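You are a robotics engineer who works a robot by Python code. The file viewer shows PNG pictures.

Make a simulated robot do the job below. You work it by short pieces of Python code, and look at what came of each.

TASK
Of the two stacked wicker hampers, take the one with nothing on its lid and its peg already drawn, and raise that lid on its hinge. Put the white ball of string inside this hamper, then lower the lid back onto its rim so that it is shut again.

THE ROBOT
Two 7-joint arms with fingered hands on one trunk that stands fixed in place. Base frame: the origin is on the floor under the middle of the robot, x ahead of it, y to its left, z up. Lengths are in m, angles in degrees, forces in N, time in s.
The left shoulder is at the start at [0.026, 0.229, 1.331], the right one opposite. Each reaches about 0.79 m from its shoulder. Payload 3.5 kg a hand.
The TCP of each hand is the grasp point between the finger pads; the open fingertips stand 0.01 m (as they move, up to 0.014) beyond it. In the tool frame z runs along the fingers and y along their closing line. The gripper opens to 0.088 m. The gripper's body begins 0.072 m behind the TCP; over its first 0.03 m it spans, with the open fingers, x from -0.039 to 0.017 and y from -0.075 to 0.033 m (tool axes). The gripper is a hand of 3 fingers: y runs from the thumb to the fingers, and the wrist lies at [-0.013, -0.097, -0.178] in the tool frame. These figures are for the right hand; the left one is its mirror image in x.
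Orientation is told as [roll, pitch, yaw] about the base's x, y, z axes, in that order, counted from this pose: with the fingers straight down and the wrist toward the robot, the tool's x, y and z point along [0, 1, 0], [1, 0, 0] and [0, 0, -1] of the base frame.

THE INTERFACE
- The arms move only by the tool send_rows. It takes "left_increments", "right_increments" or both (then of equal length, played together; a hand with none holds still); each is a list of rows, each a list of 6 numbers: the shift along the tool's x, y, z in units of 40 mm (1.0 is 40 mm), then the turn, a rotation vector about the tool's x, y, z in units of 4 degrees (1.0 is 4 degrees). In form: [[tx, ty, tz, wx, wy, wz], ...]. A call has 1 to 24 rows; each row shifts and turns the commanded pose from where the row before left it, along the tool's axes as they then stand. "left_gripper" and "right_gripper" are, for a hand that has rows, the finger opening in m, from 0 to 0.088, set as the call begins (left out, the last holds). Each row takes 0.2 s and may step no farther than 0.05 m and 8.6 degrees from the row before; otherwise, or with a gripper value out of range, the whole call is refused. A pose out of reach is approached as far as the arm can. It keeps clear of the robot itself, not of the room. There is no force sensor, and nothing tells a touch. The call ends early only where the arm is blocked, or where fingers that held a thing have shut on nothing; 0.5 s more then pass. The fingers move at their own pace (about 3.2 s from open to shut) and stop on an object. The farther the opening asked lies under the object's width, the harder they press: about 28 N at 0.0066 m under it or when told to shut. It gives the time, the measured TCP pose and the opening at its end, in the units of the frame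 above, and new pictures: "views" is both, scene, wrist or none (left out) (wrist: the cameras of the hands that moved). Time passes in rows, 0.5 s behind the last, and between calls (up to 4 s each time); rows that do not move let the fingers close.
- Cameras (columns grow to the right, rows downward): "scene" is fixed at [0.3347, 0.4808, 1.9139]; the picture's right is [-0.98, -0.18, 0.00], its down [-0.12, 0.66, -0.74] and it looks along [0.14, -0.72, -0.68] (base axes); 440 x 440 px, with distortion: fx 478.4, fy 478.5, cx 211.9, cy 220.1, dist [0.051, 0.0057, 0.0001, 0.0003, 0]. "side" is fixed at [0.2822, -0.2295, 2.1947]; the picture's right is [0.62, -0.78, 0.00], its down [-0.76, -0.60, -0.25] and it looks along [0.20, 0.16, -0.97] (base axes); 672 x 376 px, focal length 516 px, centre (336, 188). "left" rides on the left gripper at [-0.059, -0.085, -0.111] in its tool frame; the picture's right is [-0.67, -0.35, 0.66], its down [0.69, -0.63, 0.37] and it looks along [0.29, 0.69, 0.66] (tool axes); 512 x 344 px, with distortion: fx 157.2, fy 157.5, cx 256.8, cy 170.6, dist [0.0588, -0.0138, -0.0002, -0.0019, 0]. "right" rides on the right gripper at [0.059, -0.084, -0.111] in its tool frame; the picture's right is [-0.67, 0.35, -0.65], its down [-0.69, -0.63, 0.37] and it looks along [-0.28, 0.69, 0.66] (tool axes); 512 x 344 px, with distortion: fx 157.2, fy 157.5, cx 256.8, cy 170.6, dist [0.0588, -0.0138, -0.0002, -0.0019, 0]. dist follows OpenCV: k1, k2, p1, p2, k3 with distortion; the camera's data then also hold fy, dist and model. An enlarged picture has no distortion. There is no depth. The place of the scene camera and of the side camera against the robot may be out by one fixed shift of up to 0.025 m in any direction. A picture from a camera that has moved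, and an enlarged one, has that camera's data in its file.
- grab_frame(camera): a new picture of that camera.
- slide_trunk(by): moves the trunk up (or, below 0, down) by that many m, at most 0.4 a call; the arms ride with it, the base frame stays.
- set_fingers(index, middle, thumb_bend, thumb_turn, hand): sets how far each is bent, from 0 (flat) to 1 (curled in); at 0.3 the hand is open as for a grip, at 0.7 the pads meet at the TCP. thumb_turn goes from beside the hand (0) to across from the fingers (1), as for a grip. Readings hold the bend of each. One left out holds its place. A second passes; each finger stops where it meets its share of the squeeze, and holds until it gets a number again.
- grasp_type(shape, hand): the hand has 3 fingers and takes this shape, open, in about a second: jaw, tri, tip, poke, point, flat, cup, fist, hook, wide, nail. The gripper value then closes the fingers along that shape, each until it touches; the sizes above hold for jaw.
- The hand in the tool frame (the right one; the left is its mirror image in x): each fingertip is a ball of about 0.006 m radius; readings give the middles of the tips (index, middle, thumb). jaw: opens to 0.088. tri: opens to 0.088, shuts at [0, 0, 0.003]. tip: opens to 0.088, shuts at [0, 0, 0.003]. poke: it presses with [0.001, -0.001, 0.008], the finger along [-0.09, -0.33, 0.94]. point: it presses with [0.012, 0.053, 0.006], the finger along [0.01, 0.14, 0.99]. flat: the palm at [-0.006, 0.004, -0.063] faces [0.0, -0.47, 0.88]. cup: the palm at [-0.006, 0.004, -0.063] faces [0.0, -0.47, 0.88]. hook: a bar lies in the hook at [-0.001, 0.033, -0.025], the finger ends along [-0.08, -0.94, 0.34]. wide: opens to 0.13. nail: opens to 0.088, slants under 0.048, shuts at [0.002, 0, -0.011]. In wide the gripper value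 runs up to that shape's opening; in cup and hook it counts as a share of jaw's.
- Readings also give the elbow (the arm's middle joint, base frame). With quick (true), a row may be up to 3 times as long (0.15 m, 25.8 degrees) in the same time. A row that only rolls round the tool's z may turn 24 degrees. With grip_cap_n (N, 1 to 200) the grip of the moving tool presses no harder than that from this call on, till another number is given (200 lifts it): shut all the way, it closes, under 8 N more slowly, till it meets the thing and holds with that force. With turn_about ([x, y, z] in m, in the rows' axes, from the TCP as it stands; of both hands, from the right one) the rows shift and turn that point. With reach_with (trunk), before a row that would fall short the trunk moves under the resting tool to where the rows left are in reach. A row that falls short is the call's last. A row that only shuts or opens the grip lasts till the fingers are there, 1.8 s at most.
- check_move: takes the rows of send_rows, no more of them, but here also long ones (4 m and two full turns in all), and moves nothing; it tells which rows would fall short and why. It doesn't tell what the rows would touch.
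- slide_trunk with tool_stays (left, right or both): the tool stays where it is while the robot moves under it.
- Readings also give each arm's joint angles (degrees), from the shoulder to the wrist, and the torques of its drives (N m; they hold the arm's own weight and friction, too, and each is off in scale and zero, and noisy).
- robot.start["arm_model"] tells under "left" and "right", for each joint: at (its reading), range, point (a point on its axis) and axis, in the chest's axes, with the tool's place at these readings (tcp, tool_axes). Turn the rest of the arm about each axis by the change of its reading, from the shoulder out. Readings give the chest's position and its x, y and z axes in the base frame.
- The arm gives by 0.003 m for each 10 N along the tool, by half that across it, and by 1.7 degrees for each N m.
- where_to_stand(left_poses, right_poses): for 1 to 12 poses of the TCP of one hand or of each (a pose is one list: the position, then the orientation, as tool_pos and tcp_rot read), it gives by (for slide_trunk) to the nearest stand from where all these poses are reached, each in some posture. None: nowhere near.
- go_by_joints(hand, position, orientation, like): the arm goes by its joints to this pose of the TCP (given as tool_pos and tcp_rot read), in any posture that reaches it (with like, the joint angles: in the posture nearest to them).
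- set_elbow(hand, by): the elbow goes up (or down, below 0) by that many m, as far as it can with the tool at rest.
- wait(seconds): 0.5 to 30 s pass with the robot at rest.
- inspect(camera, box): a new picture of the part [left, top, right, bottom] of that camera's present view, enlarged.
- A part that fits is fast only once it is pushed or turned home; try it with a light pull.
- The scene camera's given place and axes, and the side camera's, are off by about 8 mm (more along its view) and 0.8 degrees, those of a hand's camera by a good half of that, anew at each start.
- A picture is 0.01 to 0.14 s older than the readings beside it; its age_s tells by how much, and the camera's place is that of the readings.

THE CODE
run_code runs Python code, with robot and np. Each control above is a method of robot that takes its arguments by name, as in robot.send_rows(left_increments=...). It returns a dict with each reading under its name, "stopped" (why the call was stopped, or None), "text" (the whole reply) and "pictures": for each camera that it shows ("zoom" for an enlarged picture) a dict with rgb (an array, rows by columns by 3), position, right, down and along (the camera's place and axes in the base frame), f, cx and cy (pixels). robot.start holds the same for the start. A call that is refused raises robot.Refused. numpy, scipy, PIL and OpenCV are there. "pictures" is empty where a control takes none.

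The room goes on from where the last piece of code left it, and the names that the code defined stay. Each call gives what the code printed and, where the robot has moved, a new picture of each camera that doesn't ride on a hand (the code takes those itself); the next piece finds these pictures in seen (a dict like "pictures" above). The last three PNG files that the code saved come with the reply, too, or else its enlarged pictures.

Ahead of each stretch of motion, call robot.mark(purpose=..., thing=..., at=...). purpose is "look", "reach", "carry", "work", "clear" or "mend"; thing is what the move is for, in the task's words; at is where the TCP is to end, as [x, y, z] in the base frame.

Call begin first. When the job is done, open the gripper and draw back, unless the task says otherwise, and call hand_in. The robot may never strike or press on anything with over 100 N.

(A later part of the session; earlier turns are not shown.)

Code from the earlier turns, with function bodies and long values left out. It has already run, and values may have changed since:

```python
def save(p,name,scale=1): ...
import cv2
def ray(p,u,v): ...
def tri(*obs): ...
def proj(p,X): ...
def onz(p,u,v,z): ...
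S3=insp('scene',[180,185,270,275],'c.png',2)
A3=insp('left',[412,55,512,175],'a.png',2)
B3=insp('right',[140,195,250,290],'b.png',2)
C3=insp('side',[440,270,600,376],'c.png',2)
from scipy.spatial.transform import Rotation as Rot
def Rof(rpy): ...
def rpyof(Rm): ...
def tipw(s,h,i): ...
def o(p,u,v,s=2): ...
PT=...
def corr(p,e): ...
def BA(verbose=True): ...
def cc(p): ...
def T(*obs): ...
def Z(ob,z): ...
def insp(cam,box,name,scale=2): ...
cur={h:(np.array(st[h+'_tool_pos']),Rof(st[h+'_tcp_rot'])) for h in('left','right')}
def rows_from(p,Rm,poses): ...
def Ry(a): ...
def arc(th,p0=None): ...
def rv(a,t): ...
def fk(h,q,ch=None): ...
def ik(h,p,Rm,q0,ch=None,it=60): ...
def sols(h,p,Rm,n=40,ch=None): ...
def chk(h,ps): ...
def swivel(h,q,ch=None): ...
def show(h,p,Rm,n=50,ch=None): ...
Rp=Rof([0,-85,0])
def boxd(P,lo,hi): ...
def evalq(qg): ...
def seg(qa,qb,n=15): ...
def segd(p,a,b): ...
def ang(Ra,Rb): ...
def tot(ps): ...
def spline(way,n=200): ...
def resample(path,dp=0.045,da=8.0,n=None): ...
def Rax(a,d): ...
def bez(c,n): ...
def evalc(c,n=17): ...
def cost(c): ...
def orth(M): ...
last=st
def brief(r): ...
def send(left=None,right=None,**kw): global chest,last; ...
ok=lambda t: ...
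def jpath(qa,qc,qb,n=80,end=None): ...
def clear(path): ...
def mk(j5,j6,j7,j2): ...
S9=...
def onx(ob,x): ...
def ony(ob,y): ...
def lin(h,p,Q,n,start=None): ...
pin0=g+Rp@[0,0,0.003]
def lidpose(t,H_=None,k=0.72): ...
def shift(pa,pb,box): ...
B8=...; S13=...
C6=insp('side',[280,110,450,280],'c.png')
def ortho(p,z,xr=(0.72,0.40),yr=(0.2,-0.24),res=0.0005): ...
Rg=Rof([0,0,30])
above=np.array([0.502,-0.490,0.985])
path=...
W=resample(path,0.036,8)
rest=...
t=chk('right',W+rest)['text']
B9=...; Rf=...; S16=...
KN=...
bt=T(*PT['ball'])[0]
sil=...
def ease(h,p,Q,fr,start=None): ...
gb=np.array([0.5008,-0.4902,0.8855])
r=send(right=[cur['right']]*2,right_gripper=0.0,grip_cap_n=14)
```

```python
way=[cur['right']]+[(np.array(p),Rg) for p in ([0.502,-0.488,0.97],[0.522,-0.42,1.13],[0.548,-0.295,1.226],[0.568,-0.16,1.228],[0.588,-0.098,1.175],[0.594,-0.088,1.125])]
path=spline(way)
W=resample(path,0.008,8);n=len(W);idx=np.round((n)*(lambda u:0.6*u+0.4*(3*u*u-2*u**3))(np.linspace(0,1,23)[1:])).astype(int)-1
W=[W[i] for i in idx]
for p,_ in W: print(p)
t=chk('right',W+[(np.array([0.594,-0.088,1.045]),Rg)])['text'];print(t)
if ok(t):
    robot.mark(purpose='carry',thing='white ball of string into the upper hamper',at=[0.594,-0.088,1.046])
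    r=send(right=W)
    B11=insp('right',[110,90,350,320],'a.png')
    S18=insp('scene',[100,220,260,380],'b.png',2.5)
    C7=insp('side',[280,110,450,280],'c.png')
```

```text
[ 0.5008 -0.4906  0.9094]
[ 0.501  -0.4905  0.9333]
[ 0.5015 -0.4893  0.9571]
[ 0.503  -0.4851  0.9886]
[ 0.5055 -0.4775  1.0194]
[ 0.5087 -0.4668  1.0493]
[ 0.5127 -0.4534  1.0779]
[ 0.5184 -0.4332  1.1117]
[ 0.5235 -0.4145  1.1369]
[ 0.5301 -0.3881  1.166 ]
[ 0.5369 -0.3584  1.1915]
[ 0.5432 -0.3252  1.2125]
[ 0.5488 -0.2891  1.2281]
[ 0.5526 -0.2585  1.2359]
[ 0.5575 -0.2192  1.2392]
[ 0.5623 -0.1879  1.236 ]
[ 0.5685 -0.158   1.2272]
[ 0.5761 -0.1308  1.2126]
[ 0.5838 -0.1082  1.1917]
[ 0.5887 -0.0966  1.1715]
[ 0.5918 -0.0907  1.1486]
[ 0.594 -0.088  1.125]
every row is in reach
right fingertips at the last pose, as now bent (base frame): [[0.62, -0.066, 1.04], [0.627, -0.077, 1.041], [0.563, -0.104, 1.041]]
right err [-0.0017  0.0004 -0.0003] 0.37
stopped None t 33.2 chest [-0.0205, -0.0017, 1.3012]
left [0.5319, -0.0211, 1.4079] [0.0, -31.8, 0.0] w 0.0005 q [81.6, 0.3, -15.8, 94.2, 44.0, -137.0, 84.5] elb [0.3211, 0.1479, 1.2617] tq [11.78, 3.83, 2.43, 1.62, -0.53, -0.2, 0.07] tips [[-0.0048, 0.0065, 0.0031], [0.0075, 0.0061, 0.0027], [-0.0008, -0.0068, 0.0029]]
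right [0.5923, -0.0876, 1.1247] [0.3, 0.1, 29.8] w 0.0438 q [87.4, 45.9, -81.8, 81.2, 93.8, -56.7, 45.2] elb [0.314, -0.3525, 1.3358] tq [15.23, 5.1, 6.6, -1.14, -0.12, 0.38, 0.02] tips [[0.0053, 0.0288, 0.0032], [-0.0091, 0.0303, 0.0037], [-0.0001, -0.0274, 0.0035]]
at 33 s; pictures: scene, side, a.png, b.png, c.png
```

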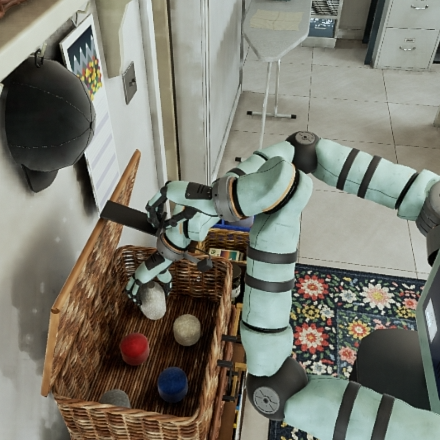

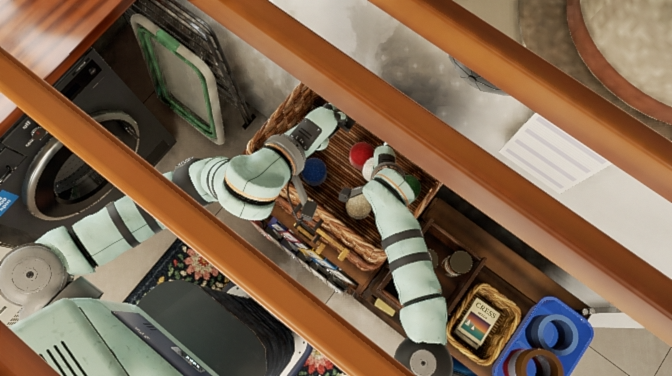

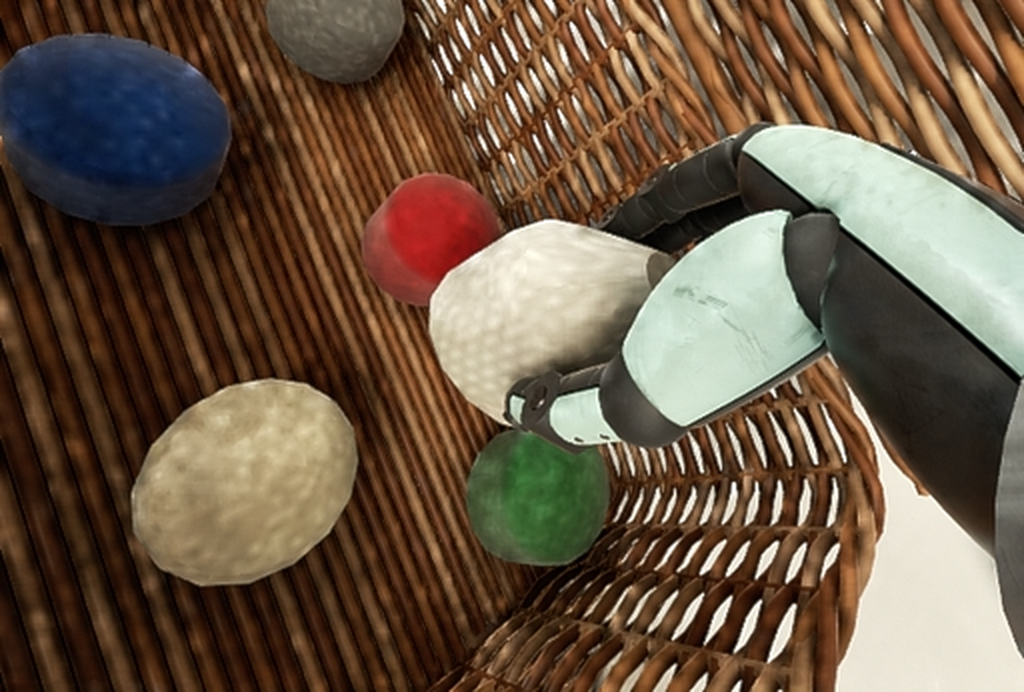

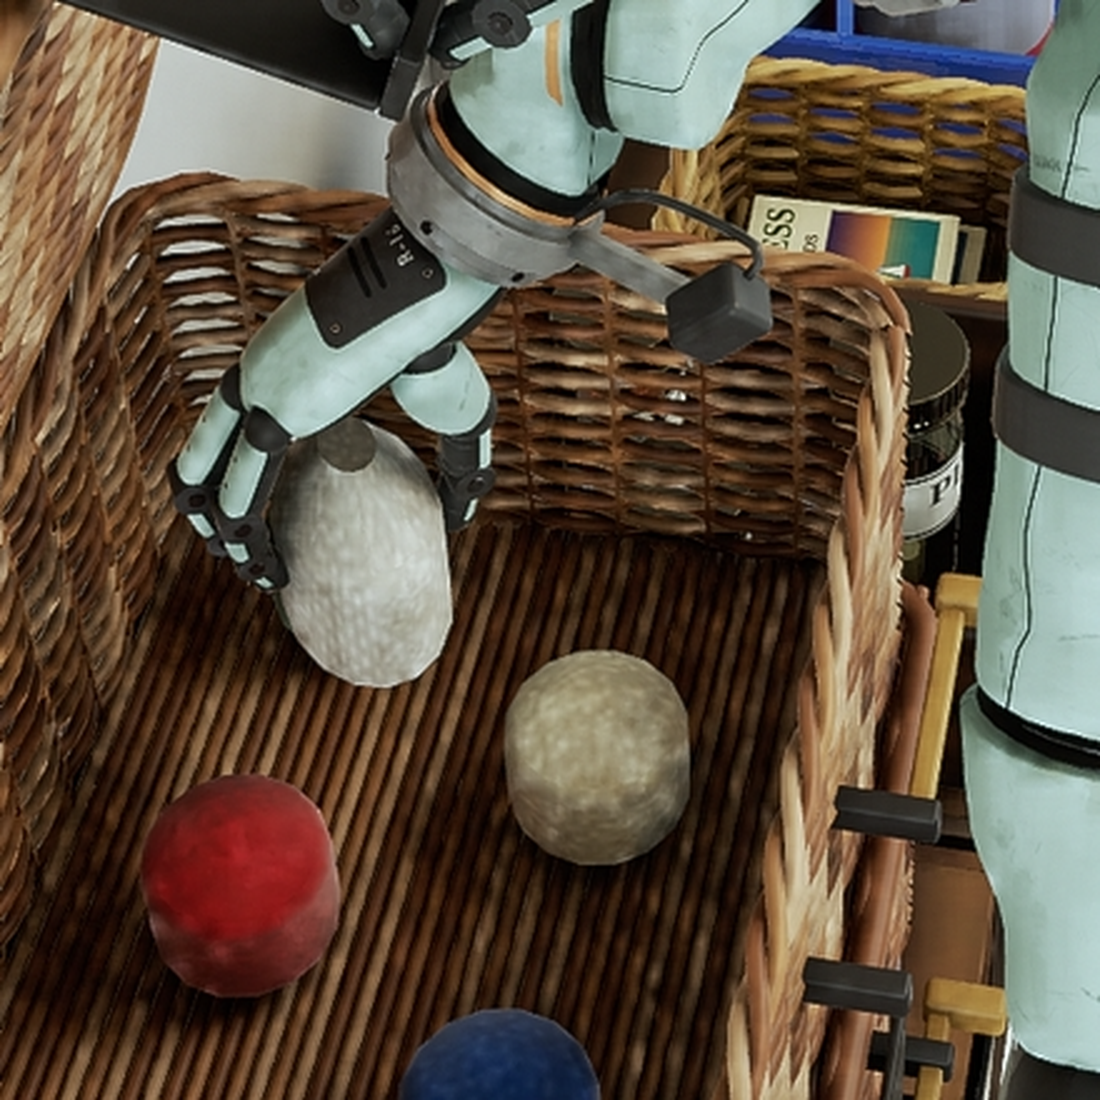

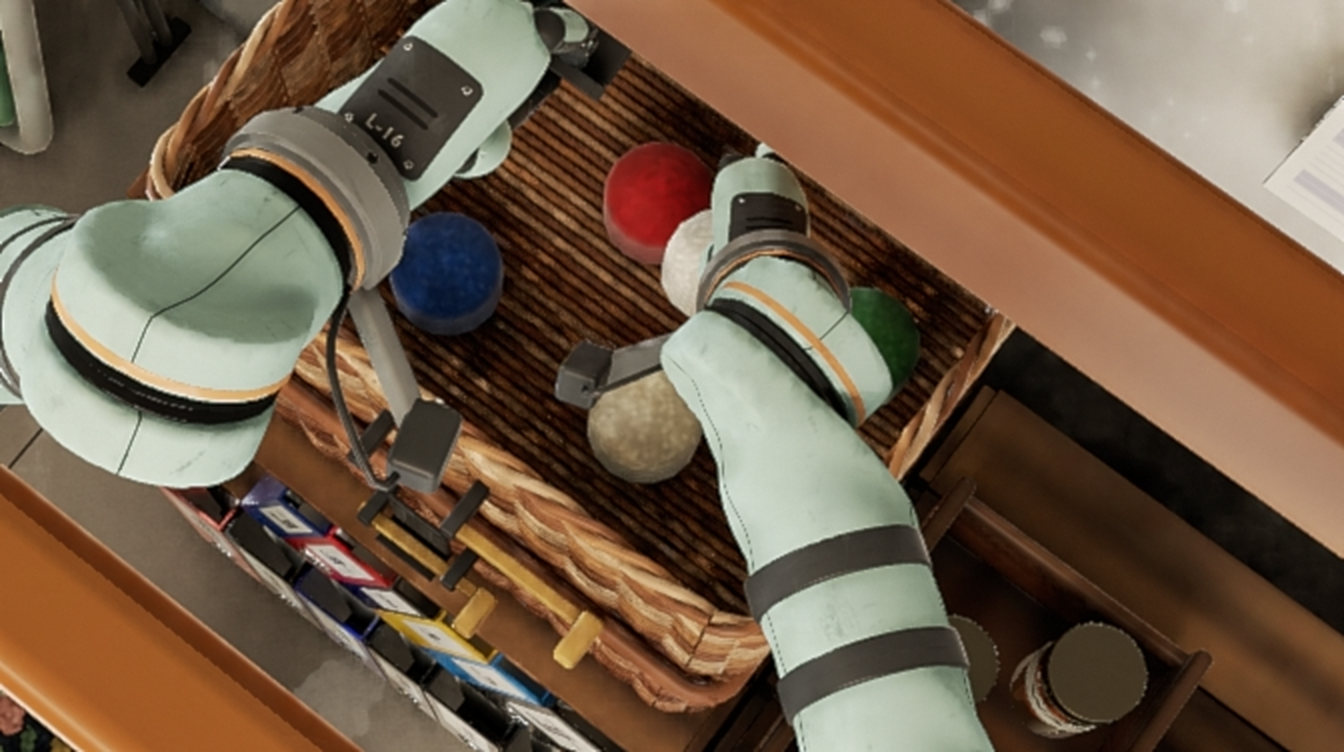

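```python
Yb=T(o(S18,597,757,2.5),o(B11,248,478),o(C7,646,421));Yr=T(o(S18,241,885,2.5),o(B11,433,239),o(C7,659,202));Yg=T(o(B11,538,496),o(C7,860,349))
print(Yb,Yr,Yg)
print('ball top',Z(o(S18,347,444,2.5),1.1247+0.036))
for z in np.arange(0.98,1.006,0.001):
    g_=[cv2.cvtColor(ortho(p,z,(0.575,0.50),(0.0,-0.04)),cv2.COLOR_RGB2GRAY).astype(float) for p in (B11,S18,C7)]
    g_=[a-cv2.GaussianBlur(a,(0,0),12) for a in g_]
    h_=[cv2.cvtColor(ortho(p,z,(0.68,0.60),(0.07,0.025)),cv2.COLOR_RGB2GRAY).astype(float) for p in (B11,S18)]
    h_=[a-cv2.GaussianBlur(a,(0,0),12) for a in h_]
    print(round(z,3),np.corrcoef(g_[0].ravel(),g_[1].ravel())[0,1].round(2),np.corrcoef(g_[0].ravel(),g_[2].ravel())[0,1].round(2),np.corrcoef(h_[0].ravel(),h_[1].ravel())[0,1].round(2))
```

```text
(array([ 0.5229, -0.0892,  1.0194]), [0.0001, 0.0005, 0.0004]) (array([ 0.6228, -0.0223,  1.0206]), [0.0008, 0.0006, 0.0003]) (array([ 0.621 , -0.1557,  1.0233]), [0.0012, 0.0012])
ball top [ 0.5937 -0.0896  1.1607]
0.98 0.39 0.61 -0.11
0.981 0.4 0.62 -0.13
0.982 0.42 0.63 -0.13
0.983 0.44 0.63 -0.11
0.984 0.47 0.64 -0.07
0.985 0.49 0.64 -0.02
0.986 0.51 0.64 0.05
0.987 0.52 0.64 0.13
0.988 0.53 0.64 0.21
0.989 0.54 0.63 0.28
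0.99 0.55 0.62 0.32
0.991 0.56 0.61 0.33
0.992 0.57 0.6 0.31
0.993 0.57 0.58 0.27
0.994 0.57 0.57 0.2
0.995 0.57 0.55 0.13
0.996 0.57 0.53 0.05
0.997 0.55 0.51 -0.02
0.998 0.53 0.48 -0.09
0.999 0.5 0.45 -0.13
1.0 0.47 0.42 -0.16
1.001 0.45 0.39 -0.18
1.002 0.44 0.37 -0.18
1.003 0.43 0.36 -0.16
1.004 0.43 0.34 -0.14
1.005 0.42 0.33 -0.12
1.006 0.42 0.32 -0.1
at 33 s; pictures: none, as the robot has not moved
```

```python
pl=np.array([0.596,-0.089,1.0455])
robot.mark(purpose='carry',thing='white ball of string into the upper hamper',at=pl.tolist())
r=send(right=ease('right',pl,Rg,[.15,.38,.6,.78,.9,.97,1]))
if not r['stopped']:
    robot.mark(purpose='clear',thing='white ball of string',at=pl.tolist())
    r=send(right=[cur['right']]*2,right_gripper=0.084)
B12=insp('right',[110,90,350,320],'a.png')
S19=insp('scene',[100,220,260,380],'b.png',2.5)
```

```text
right err [-0.0018  0.0004 -0.0001] 0.37
stopped None t 35.0 chest [-0.0206, -0.0017, 1.3016]
left [0.5318, -0.0212, 1.4079] [0.0, -31.8, 0.0] w 0.0005 q [81.5, 0.3, -15.9, 94.3, 43.9, -136.9, 84.5] elb [0.3211, 0.1479, 1.2617] tq [12.18, 3.69, 2.73, 1.4, -0.54, -0.33, 0.04] tips [[-0.0048, 0.0065, 0.0031], [0.0075, 0.0061, 0.0027], [-0.0003, -0.0073, 0.0035]]
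right [0.5942, -0.0886, 1.0454] [0.3, 0.1, 29.8] w 0.0438 q [80.5, 42.1, -84.7, 77.7, 84.5, -48.4, 44.8] elb [0.314, -0.3459, 1.292] tq [15.75, 4.92, 6.05, -0.3, -0.15, 0.31, 0.03] tips [[0.0053, 0.0288, 0.0032], [-0.0091, 0.0303, 0.0037], [-0.0001, -0.0274, 0.0035]]
right err [-0.0017  0.     -0.0002] 0.37
stopped None t 37.2 chest [-0.0207, -0.0016, 1.3016]
left [0.5335, -0.0205, 1.4069] [0.0, -31.8, 0.0] w 0.0005 q [81.5, 0.4, -15.9, 94.2, 43.9, -136.9, 84.5] elb [0.3211, 0.1479, 1.2617] tq [12.32, 3.4, 2.78, 1.47, -0.51, -0.3, 0.06] tips [[-0.0048, 0.0065, 0.0031], [0.0075, 0.0061, 0.0027], [-0.0003, -0.0073, 0.0035]]
right [0.5943, -0.089, 1.0453] [0.3, 0.1, 29.8] w 0.0856 q [80.5, 42.1, -84.7, 77.7, 84.5, -48.4, 44.7] elb [0.3127, -0.3423, 1.2938] tq [14.62, 4.79, 5.95, -0.64, -0.17, 0.34, 0.0] tips [[0.0056, 0.0475, 0.0026], [-0.0083, 0.048, 0.0031], [-0.0002, -0.0494, 0.0024]]
at 37 s; pictures: scene, side, a.png, b.png
```

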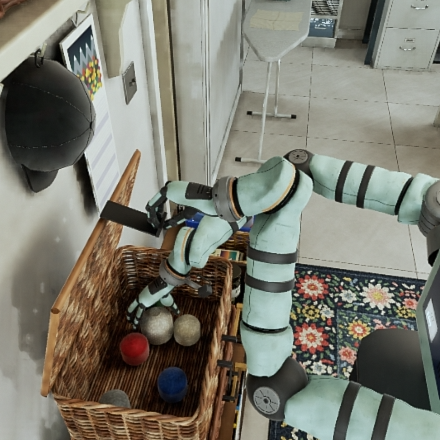

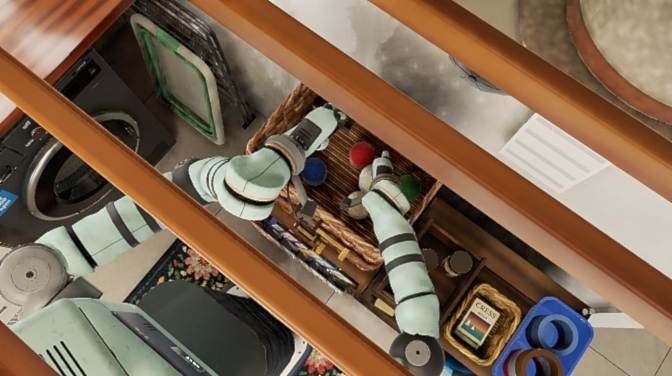

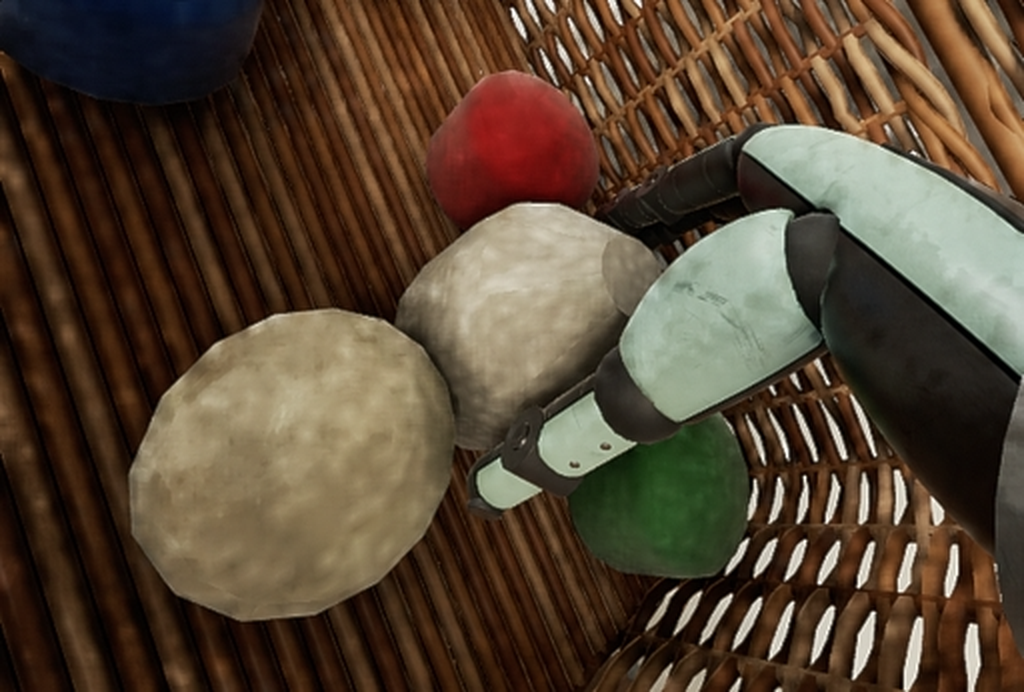

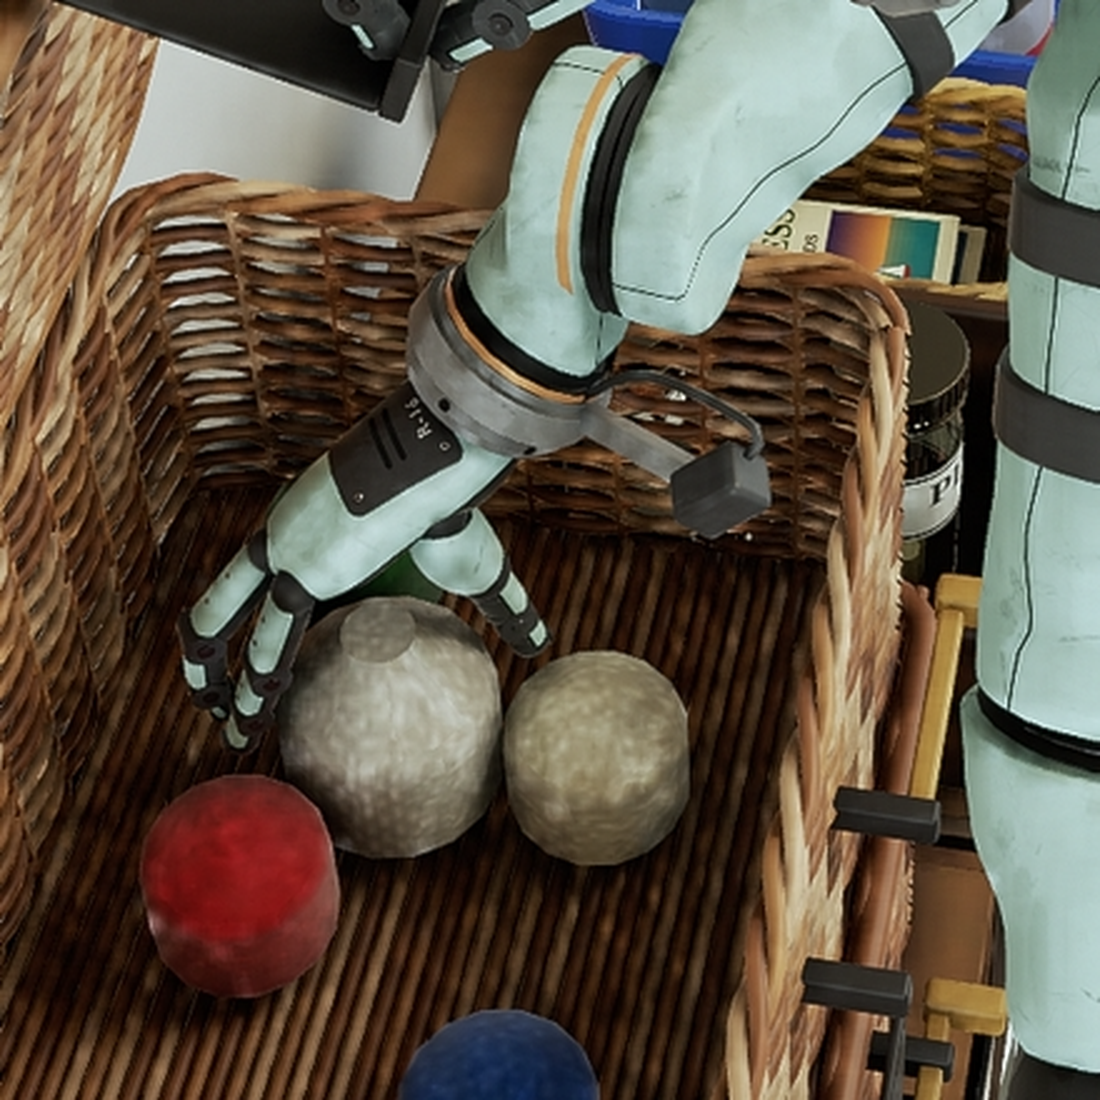

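```python
out=np.array([0.52,-0.35,1.21])
way=[cur['right']]+[(np.array(p),Rg) for p in ([0.595,-0.090,1.10],[0.582,-0.115,1.17],[0.555,-0.21,1.208],out)]
def prof(path,n):
    W=resample(path,0.002,1);m=len(W);idx=np.round(m*(lambda u:0.55*u+0.45*(3*u*u-2*u**3))(np.linspace(0,1,n+1)[1:])).astype(int)-1
    return [W[i] for i in idx]
W=prof(spline(way),14)
for p,_ in W: print(p)
t=chk('right',W)['text'];print(t)
if ok(t):
    robot.mark(purpose='clear',thing='white ball of string',at=out.tolist())
    r=send(right=W)
    A10=insp('left',[205,150,325,240],'a.png')
    S20=insp('scene',[40,220,260,440],'b.png',2.5)
down=[72.5,70]+list(np.arange(66.5,9,-3.5))+[8,6]
print(len(down),chk('left',[lidpose(a) for a in down+[3,0]])['text'])
```

```text
[ 0.5962 -0.0886  1.0635]
[ 0.5958 -0.089   1.0855]
[ 0.5939 -0.0914  1.1112]
[ 0.5899 -0.0978  1.1382]
[ 0.5833 -0.1118  1.166 ]
[ 0.5753 -0.1348  1.1865]
[ 0.5667 -0.1649  1.1994]
[ 0.5583 -0.1971  1.2063]
[ 0.5505 -0.2279  1.2098]
[ 0.5427 -0.2589  1.2116]
[ 0.5359 -0.286   1.2119]
[ 0.5296 -0.3112  1.2115]
[ 0.5243 -0.3326  1.2107]
[ 0.52 -0.35  1.21]
every row is in reach
right fingertips at the last pose, as now bent (base frame): [[0.557, -0.321, 1.206], [0.564, -0.333, 1.207], [0.475, -0.374, 1.207]]
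right err [-0.0022  0.0007 -0.0009] 0.32
stopped None t 40.4 chest [-0.0216, -0.0028, 1.301]
left [0.5335, -0.0203, 1.4068] [0.0, -31.8, -0.1] w 0.0005 q [81.6, 0.5, -15.7, 94.2, 44.0, -136.8, 84.3] elb [0.3244, 0.1512, 1.2652] tq [12.76, 2.9, 2.7, 1.46, -0.47, -0.28, 0.11] tips [[-0.0048, 0.0065, 0.0031], [0.0075, 0.0061, 0.0027], [-0.0005, -0.0064, 0.003]]
right [0.5178, -0.3493, 1.2091] [0.3, 0.0, 29.9] w 0.0858 q [81.1, 87.4, -73.7, 94.3, 123.5, -62.1, 10.3] elb [0.1644, -0.5008, 1.3793] tq [10.77, 4.52, 6.26, -1.39, 0.04, 0.33, 0.01] tips [[0.0056, 0.0475, 0.0026], [-0.0083, 0.048, 0.0031], [-0.0002, -0.0494, 0.0024]]
21 every row is in reach
left fingertips at the last pose, as now bent (base frame): [[0.406, -0.025, 1.068], [0.406, -0.012, 1.068], [0.405, -0.021, 1.055]]
at 40 s; pictures: scene, side, a.png, b.png
```

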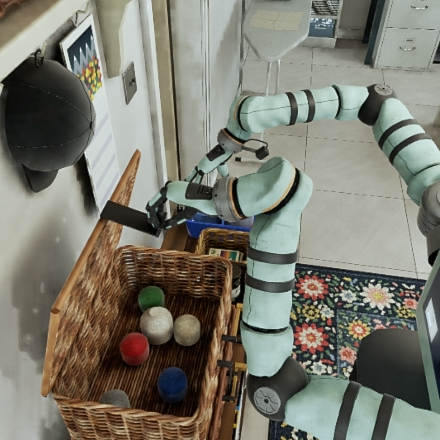

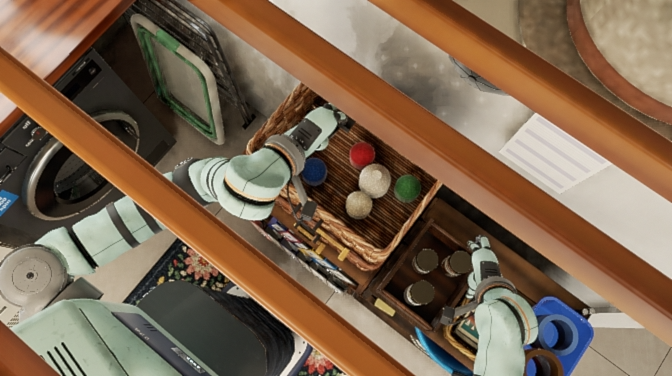

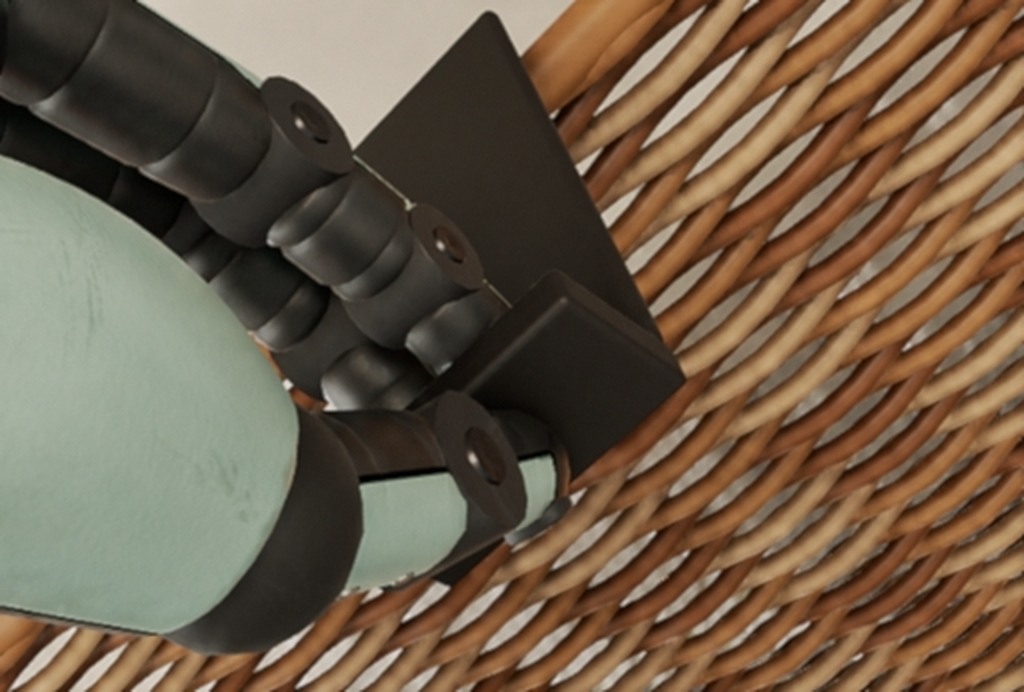

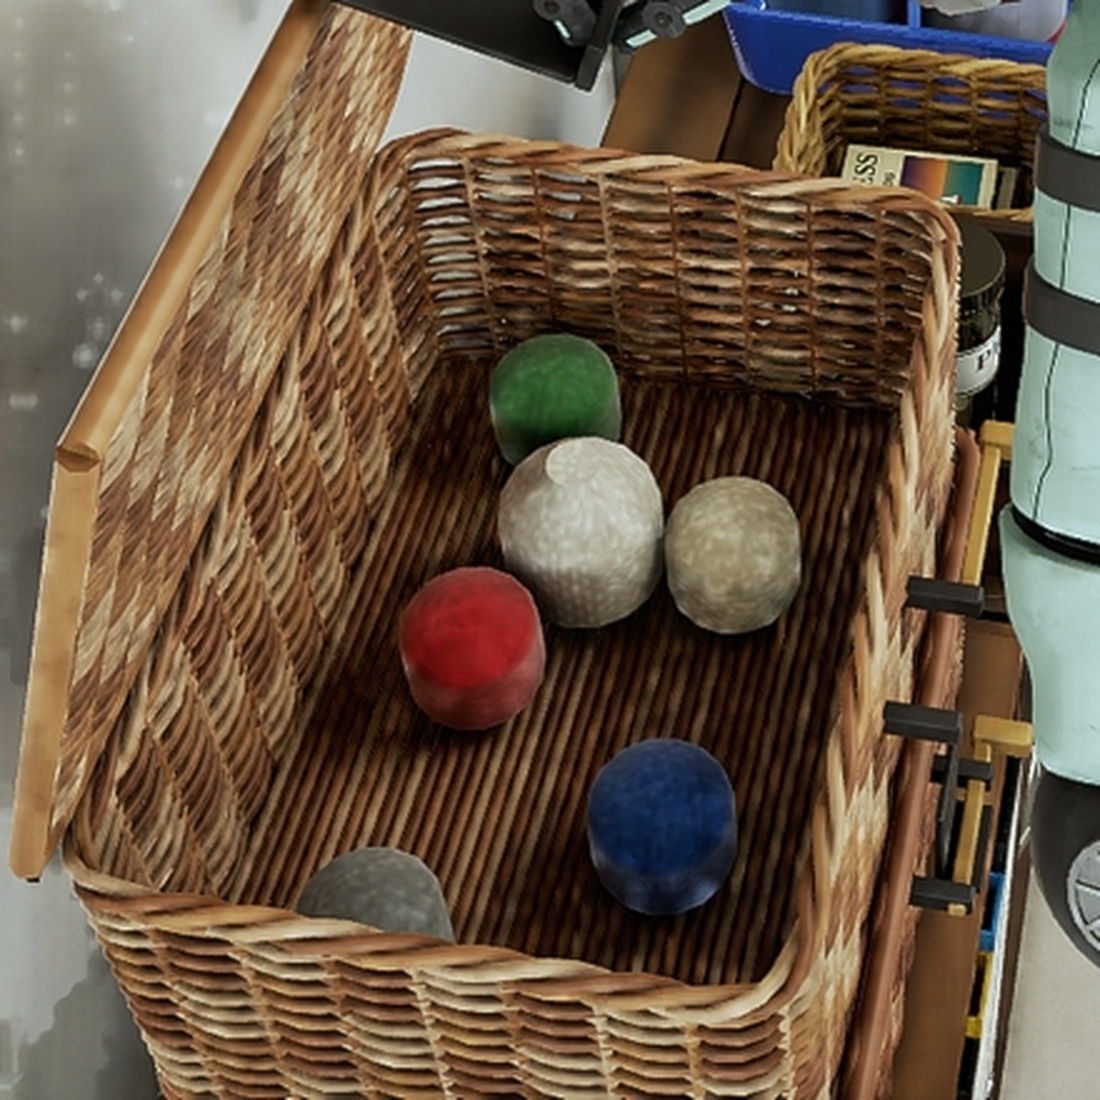

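```python
H2=np.array([0.7030,-0.022,1.152]);p74,Q74=lidpose(74);pin74=p74+Q74@[0,0,0.003]
from scipy.optimize import brentq
tend=brentq(lambda t:(H2+Ry(t)@(pin74-H2))[2]-(pin0[2]-0.0017),-85,-60)
def downpose(a):
    Q=Ry(0.72*a)@Rp;return (H2+Ry(tend*(74-a)/74)@(pin74-H2)-Q@[0,0,0.003],Q)
down=[72.5,70]+list(np.linspace(66.5,8,17))+[5,3,1.5,0.6,0]
W=[downpose(a) for a in down];print(len(W),tend,W[-1][0])
t=chk('left',W)['text'];print(t)
if ok(t):
    robot.mark(purpose='work',thing='lower the lid of the upper hamper onto its rim',at=W[-1][0].tolist())
    r=send(left=W)
    A11=insp('left',[205,150,325,240],'a.png')
    S21=insp('scene',[40,220,260,440],'b.png',2.5)
    Lf2=robot.grab_frame(camera='left')['pictures']['left'];Lf2['cam']='left';save(Lf2,'c.png',2)
```

```text
24 -73.76866230172476 [ 0.41   -0.022   1.0613]
every row is in reach
left fingertips at the last pose, as now bent (base frame): [[0.413, -0.025, 1.066], [0.413, -0.012, 1.066], [0.412, -0.021, 1.053]]
left err [-0.002   0.0026  0.0009] 0.02
stopped None t 45.7 chest [-0.022, -0.0026, 1.2999]
left [0.408, -0.0194, 1.0622] [0.2, -85.0, -0.2] w 0.0006 q [43.1, 14.8, -92.7, 92.1, -33.2, -129.2, 147.0] elb [0.2303, 0.264, 1.0729] tq [7.58, -0.32, 2.83, 2.23, 0.37, 0.11, 0.03] tips [[-0.0044, 0.0053, 0.0031], [0.0094, 0.0057, 0.0031], [0.0005, -0.0084, 0.0033]]
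right [0.5164, -0.3502, 1.21] [0.2, 0.0, 29.8] w 0.0858 q [81.0, 87.2, -73.7, 93.9, 123.7, -62.2, 10.2] elb [0.1656, -0.4991, 1.3758] tq [9.89, 4.04, 6.01, -1.47, 0.08, 0.32, -0.02] tips [[0.0056, 0.0475, 0.0026], [-0.0083, 0.048, 0.0031], [-0.0002, -0.0494, 0.0024]]
at 46 s; pictures: scene, side, a.png, b.png, c.png
```

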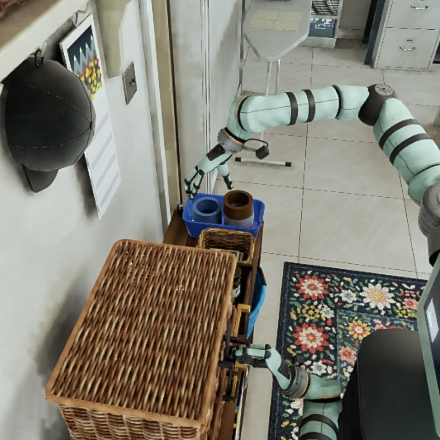

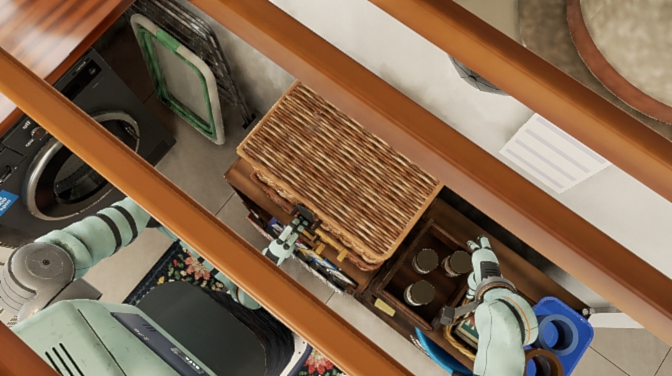

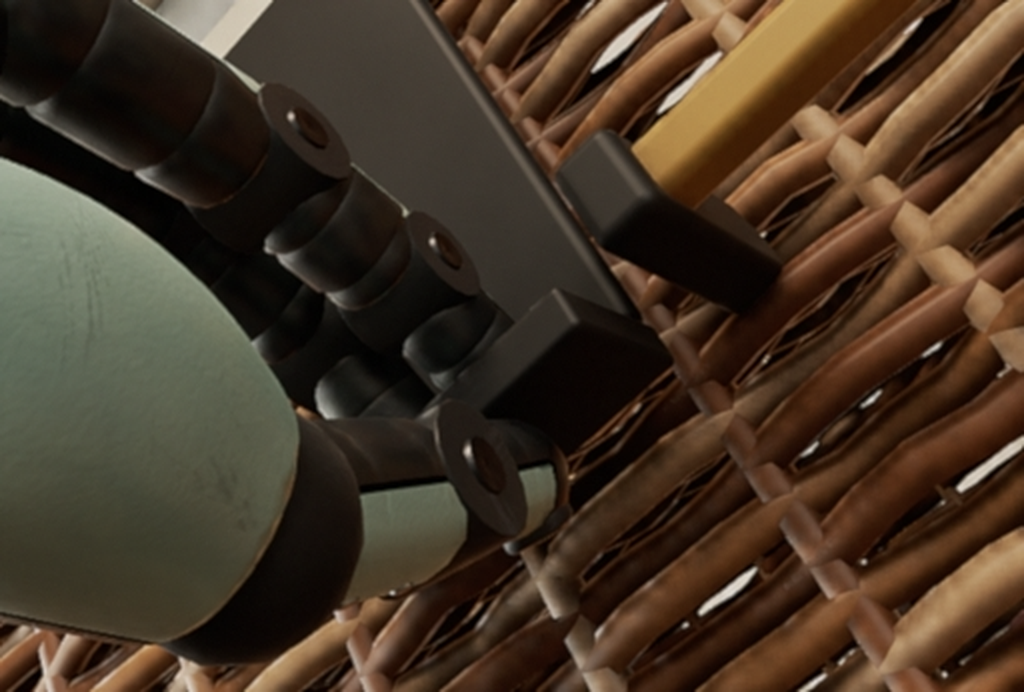

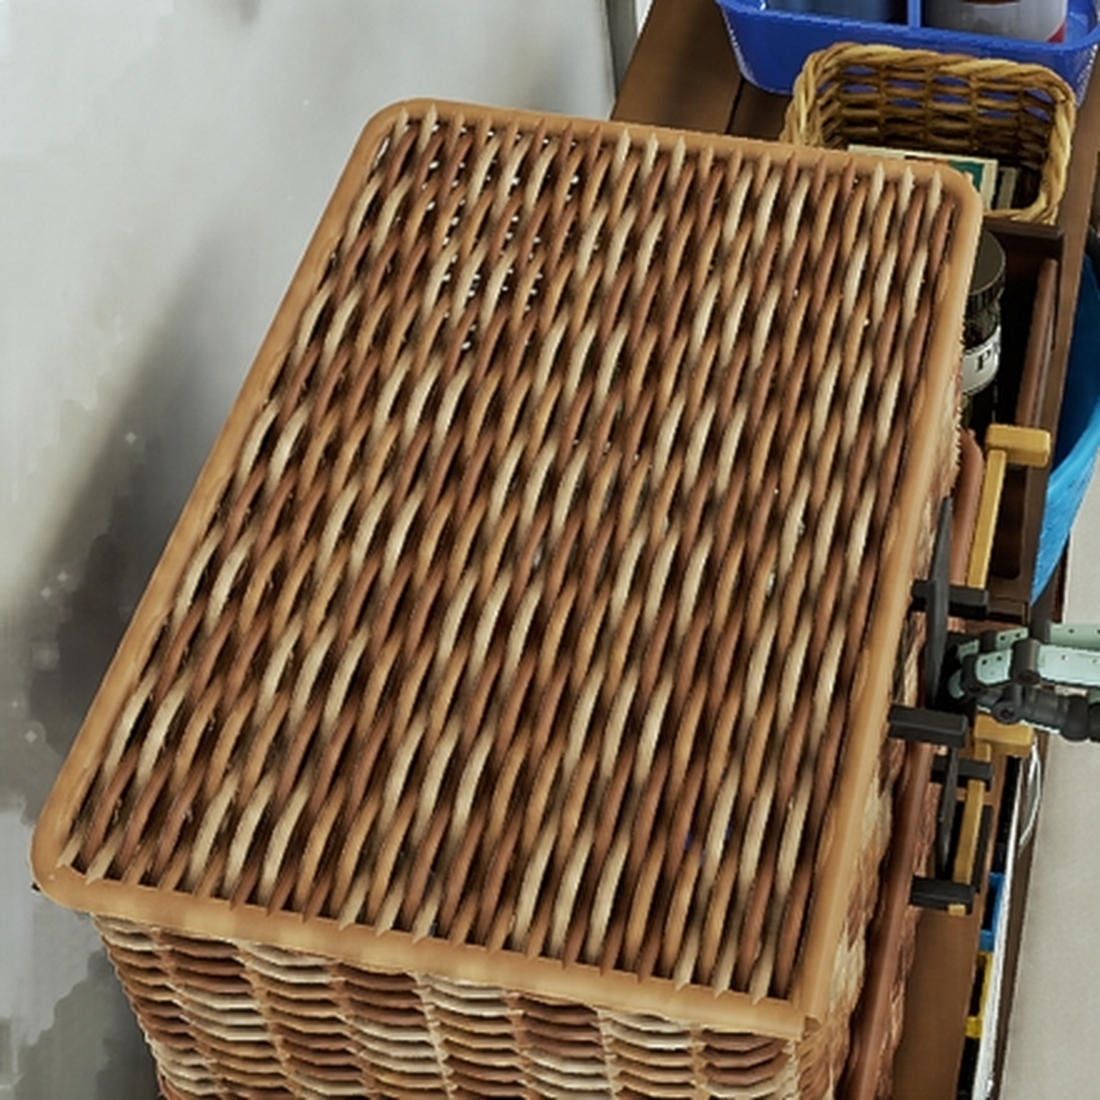

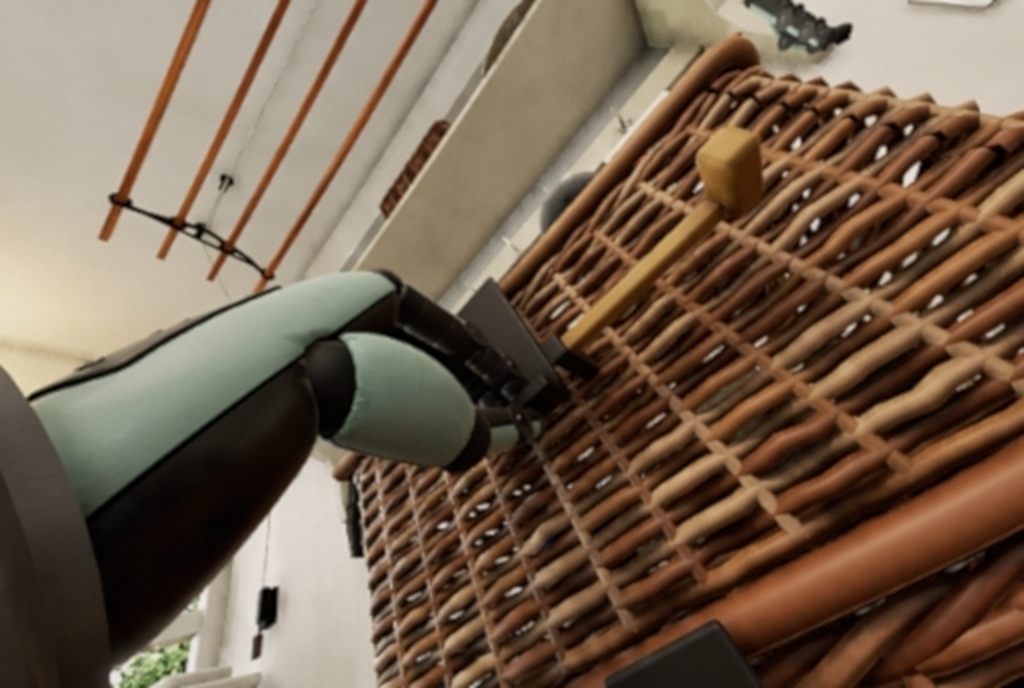

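```python
p0,Q0=cur['left'];end=np.array([0.325,0.025,1.07])
way=[cur['left'],(p0+[-0.03,0.001,0.001],Q0),(end,Rax('z',-18)@Q0)]
W=prof(spline(way),8)
for p,_ in W: print(p)
t=chk('left',W)['text'];print(t)
if ok(t):
    robot.mark(purpose='clear',thing='lid of the upper hamper',at=end.tolist())
    r=send(left=[cur['left']],left_gripper=0.018)
    if r['left_gripper_width']>0.012:
        r=send(left=W,left_gripper=0.06)
    S22=insp('scene',[205,305,280,380],'a.png')
    Rf3=robot.grab_frame(camera='right')['pictures']['right'];Rf3['cam']='right';save(Rf3,'b.png',2)
    Lf3=robot.grab_frame(camera='left')['pictures']['left'];Lf3['cam']='left';save(Lf3,'c.png',2)
    print('loop',shift(S9,S22,(92,322,170,378)),'lid',shift(S9,S22,(40,100,110,250)),'peg',shift(S9,S22,(208,12,280,42)))
```

```text
[ 0.4001 -0.0221  1.0616]
[ 0.3882 -0.0218  1.062 ]
[ 0.3744 -0.02    1.0626]
[ 0.3595 -0.0147  1.0637]
[ 0.3452 -0.0041  1.0656]
[0.3364 0.0065 1.0672]
[0.33   0.0165 1.0687]
[0.325 0.025 1.07 ]
every row is in reach
left fingertips at the last pose, as now bent (base frame): [[0.326, 0.021, 1.074], [0.331, 0.034, 1.074], [0.327, 0.026, 1.061]]
left err [-0.0008  0.0022 -0.0005] 0.23
stopped None t 47.1 chest [-0.021, -0.0017, 1.3004]
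left [0.4092, -0.0198, 1.0608] [0.4, -84.8, -0.3] w 0.0158 q [43.2, 14.8, -92.7, 92.3, -33.1, -129.1, 146.8] elb [0.2303, 0.264, 1.0729] tq [8.35, -0.82, 3.54, 3.34, -0.41, -0.44, 0.09] tips [[-0.0052, 0.0141, 0.0037], [0.0098, 0.015, 0.0035], [0.0, -0.0168, 0.0031]]
right [0.5175, -0.3496, 1.2098] [0.2, 0.1, 29.8] w 0.0858 q [81.0, 87.3, -73.6, 94.0, 123.7, -62.2, 10.1] elb [0.1656, -0.4991, 1.3758] tq [10.27, 4.15, 6.27, -1.36, 0.01, 0.36, 0.04] tips [[0.0056, 0.0475, 0.0026], [-0.0083, 0.048, 0.0031], [-0.0002, -0.0494, 0.0024]]
left err [-0.0004  0.001  -0.0009] 0.42
stopped None t 49.2 chest [-0.0212, 0.0, 1.3007]
left [0.3246, 0.026, 1.0691] [-1.0, -84.6, -16.9] w 0.0602 q [44.4, 31.2, -107.4, 114.7, -43.0, -128.1, 150.4] elb [0.2283, 0.3462, 1.0999] tq [7.52, 1.53, 2.6, 3.61, -0.49, -0.4, 0.05] tips [[-0.0048, 0.0359, 0.0042], [0.0099, 0.036, 0.0031], [-0.0001, -0.0368, 0.0024]]
right [0.5173, -0.3492, 1.2099] [0.2, 0.1, 29.8] w 0.0858 q [81.0, 87.3, -73.6, 93.9, 123.8, -62.2, 10.0] elb [0.1664, -0.5014, 1.3794] tq [10.48, 4.84, 6.2, -1.32, 0.0, 0.33, 0.05] tips [[0.0056, 0.0475, 0.0026], [-0.0083, 0.048, 0.0031], [-0.0002, -0.0494, 0.0024]]
loop (-20, -2, 0.699544370174408) lid (-20, -4, 0.9816296100616455) peg (-17, -2, 0.950555145740509)
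at 49 s; pictures: scene, side, a.png, b.png, c.png
```

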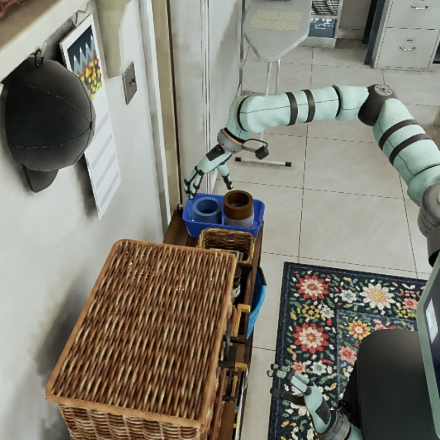

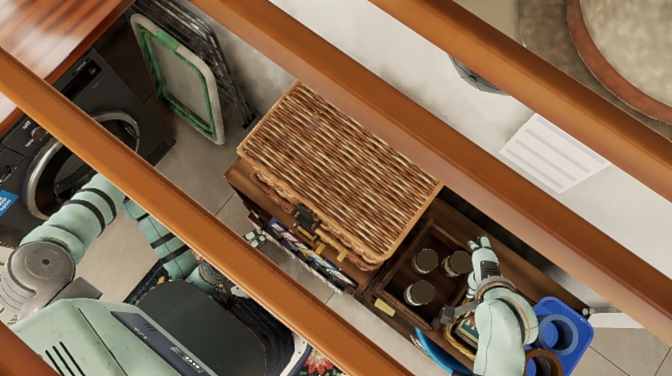

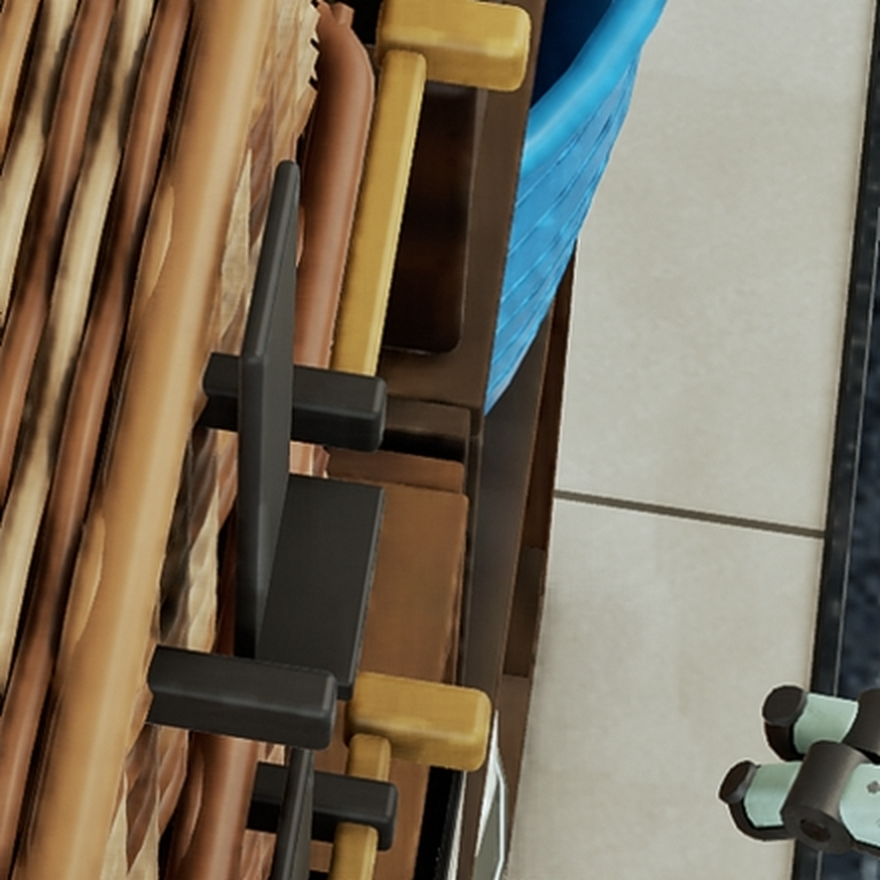

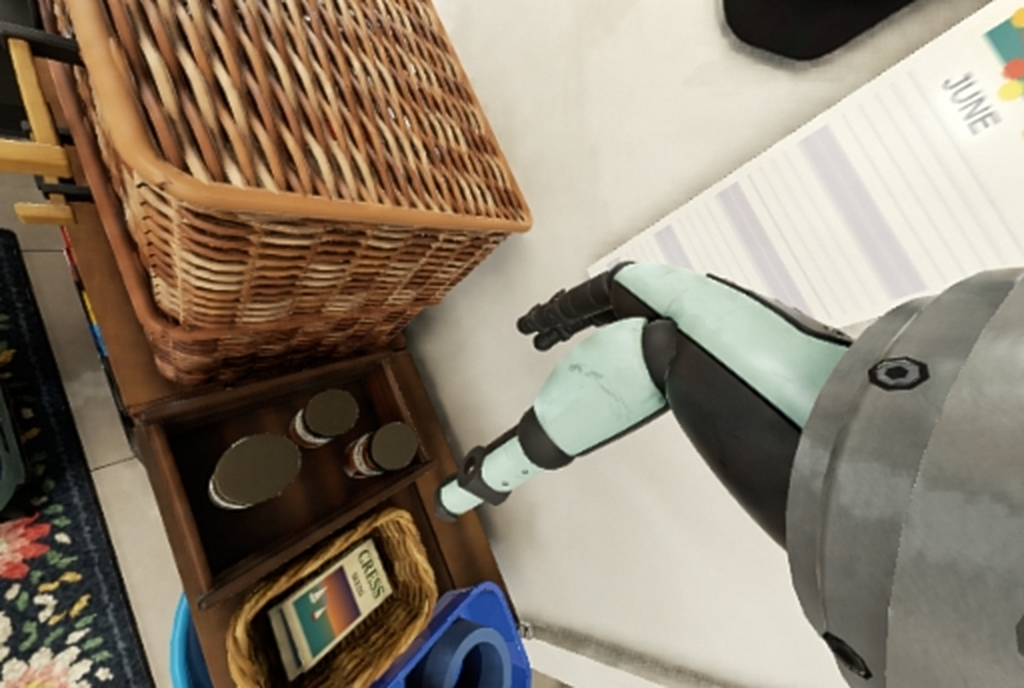

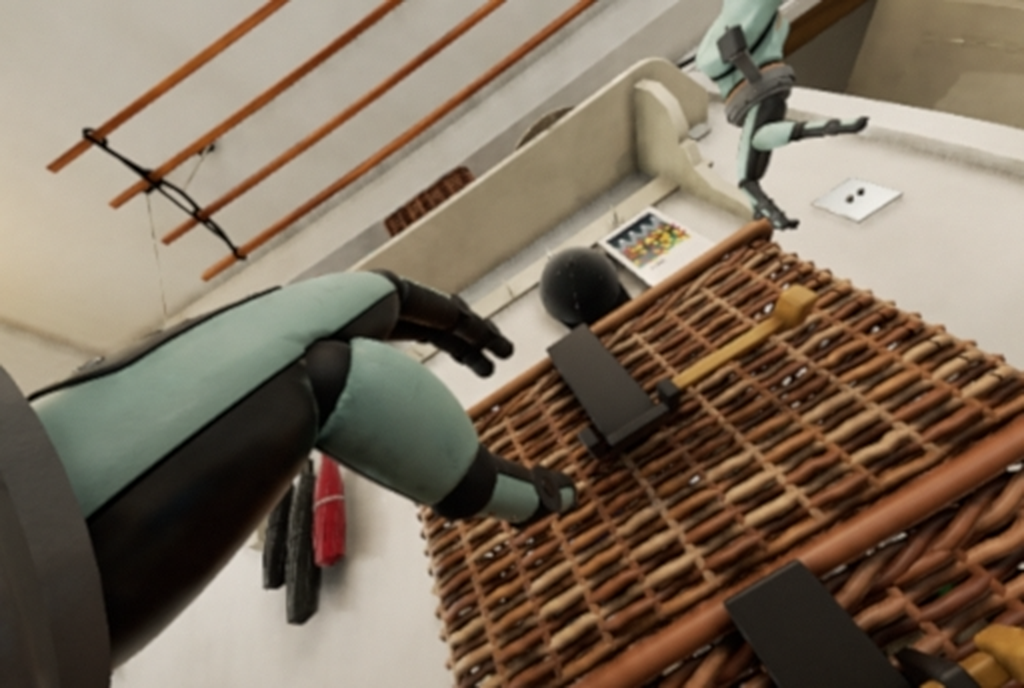

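Request:
hand_in()

```text
Handed in.
```

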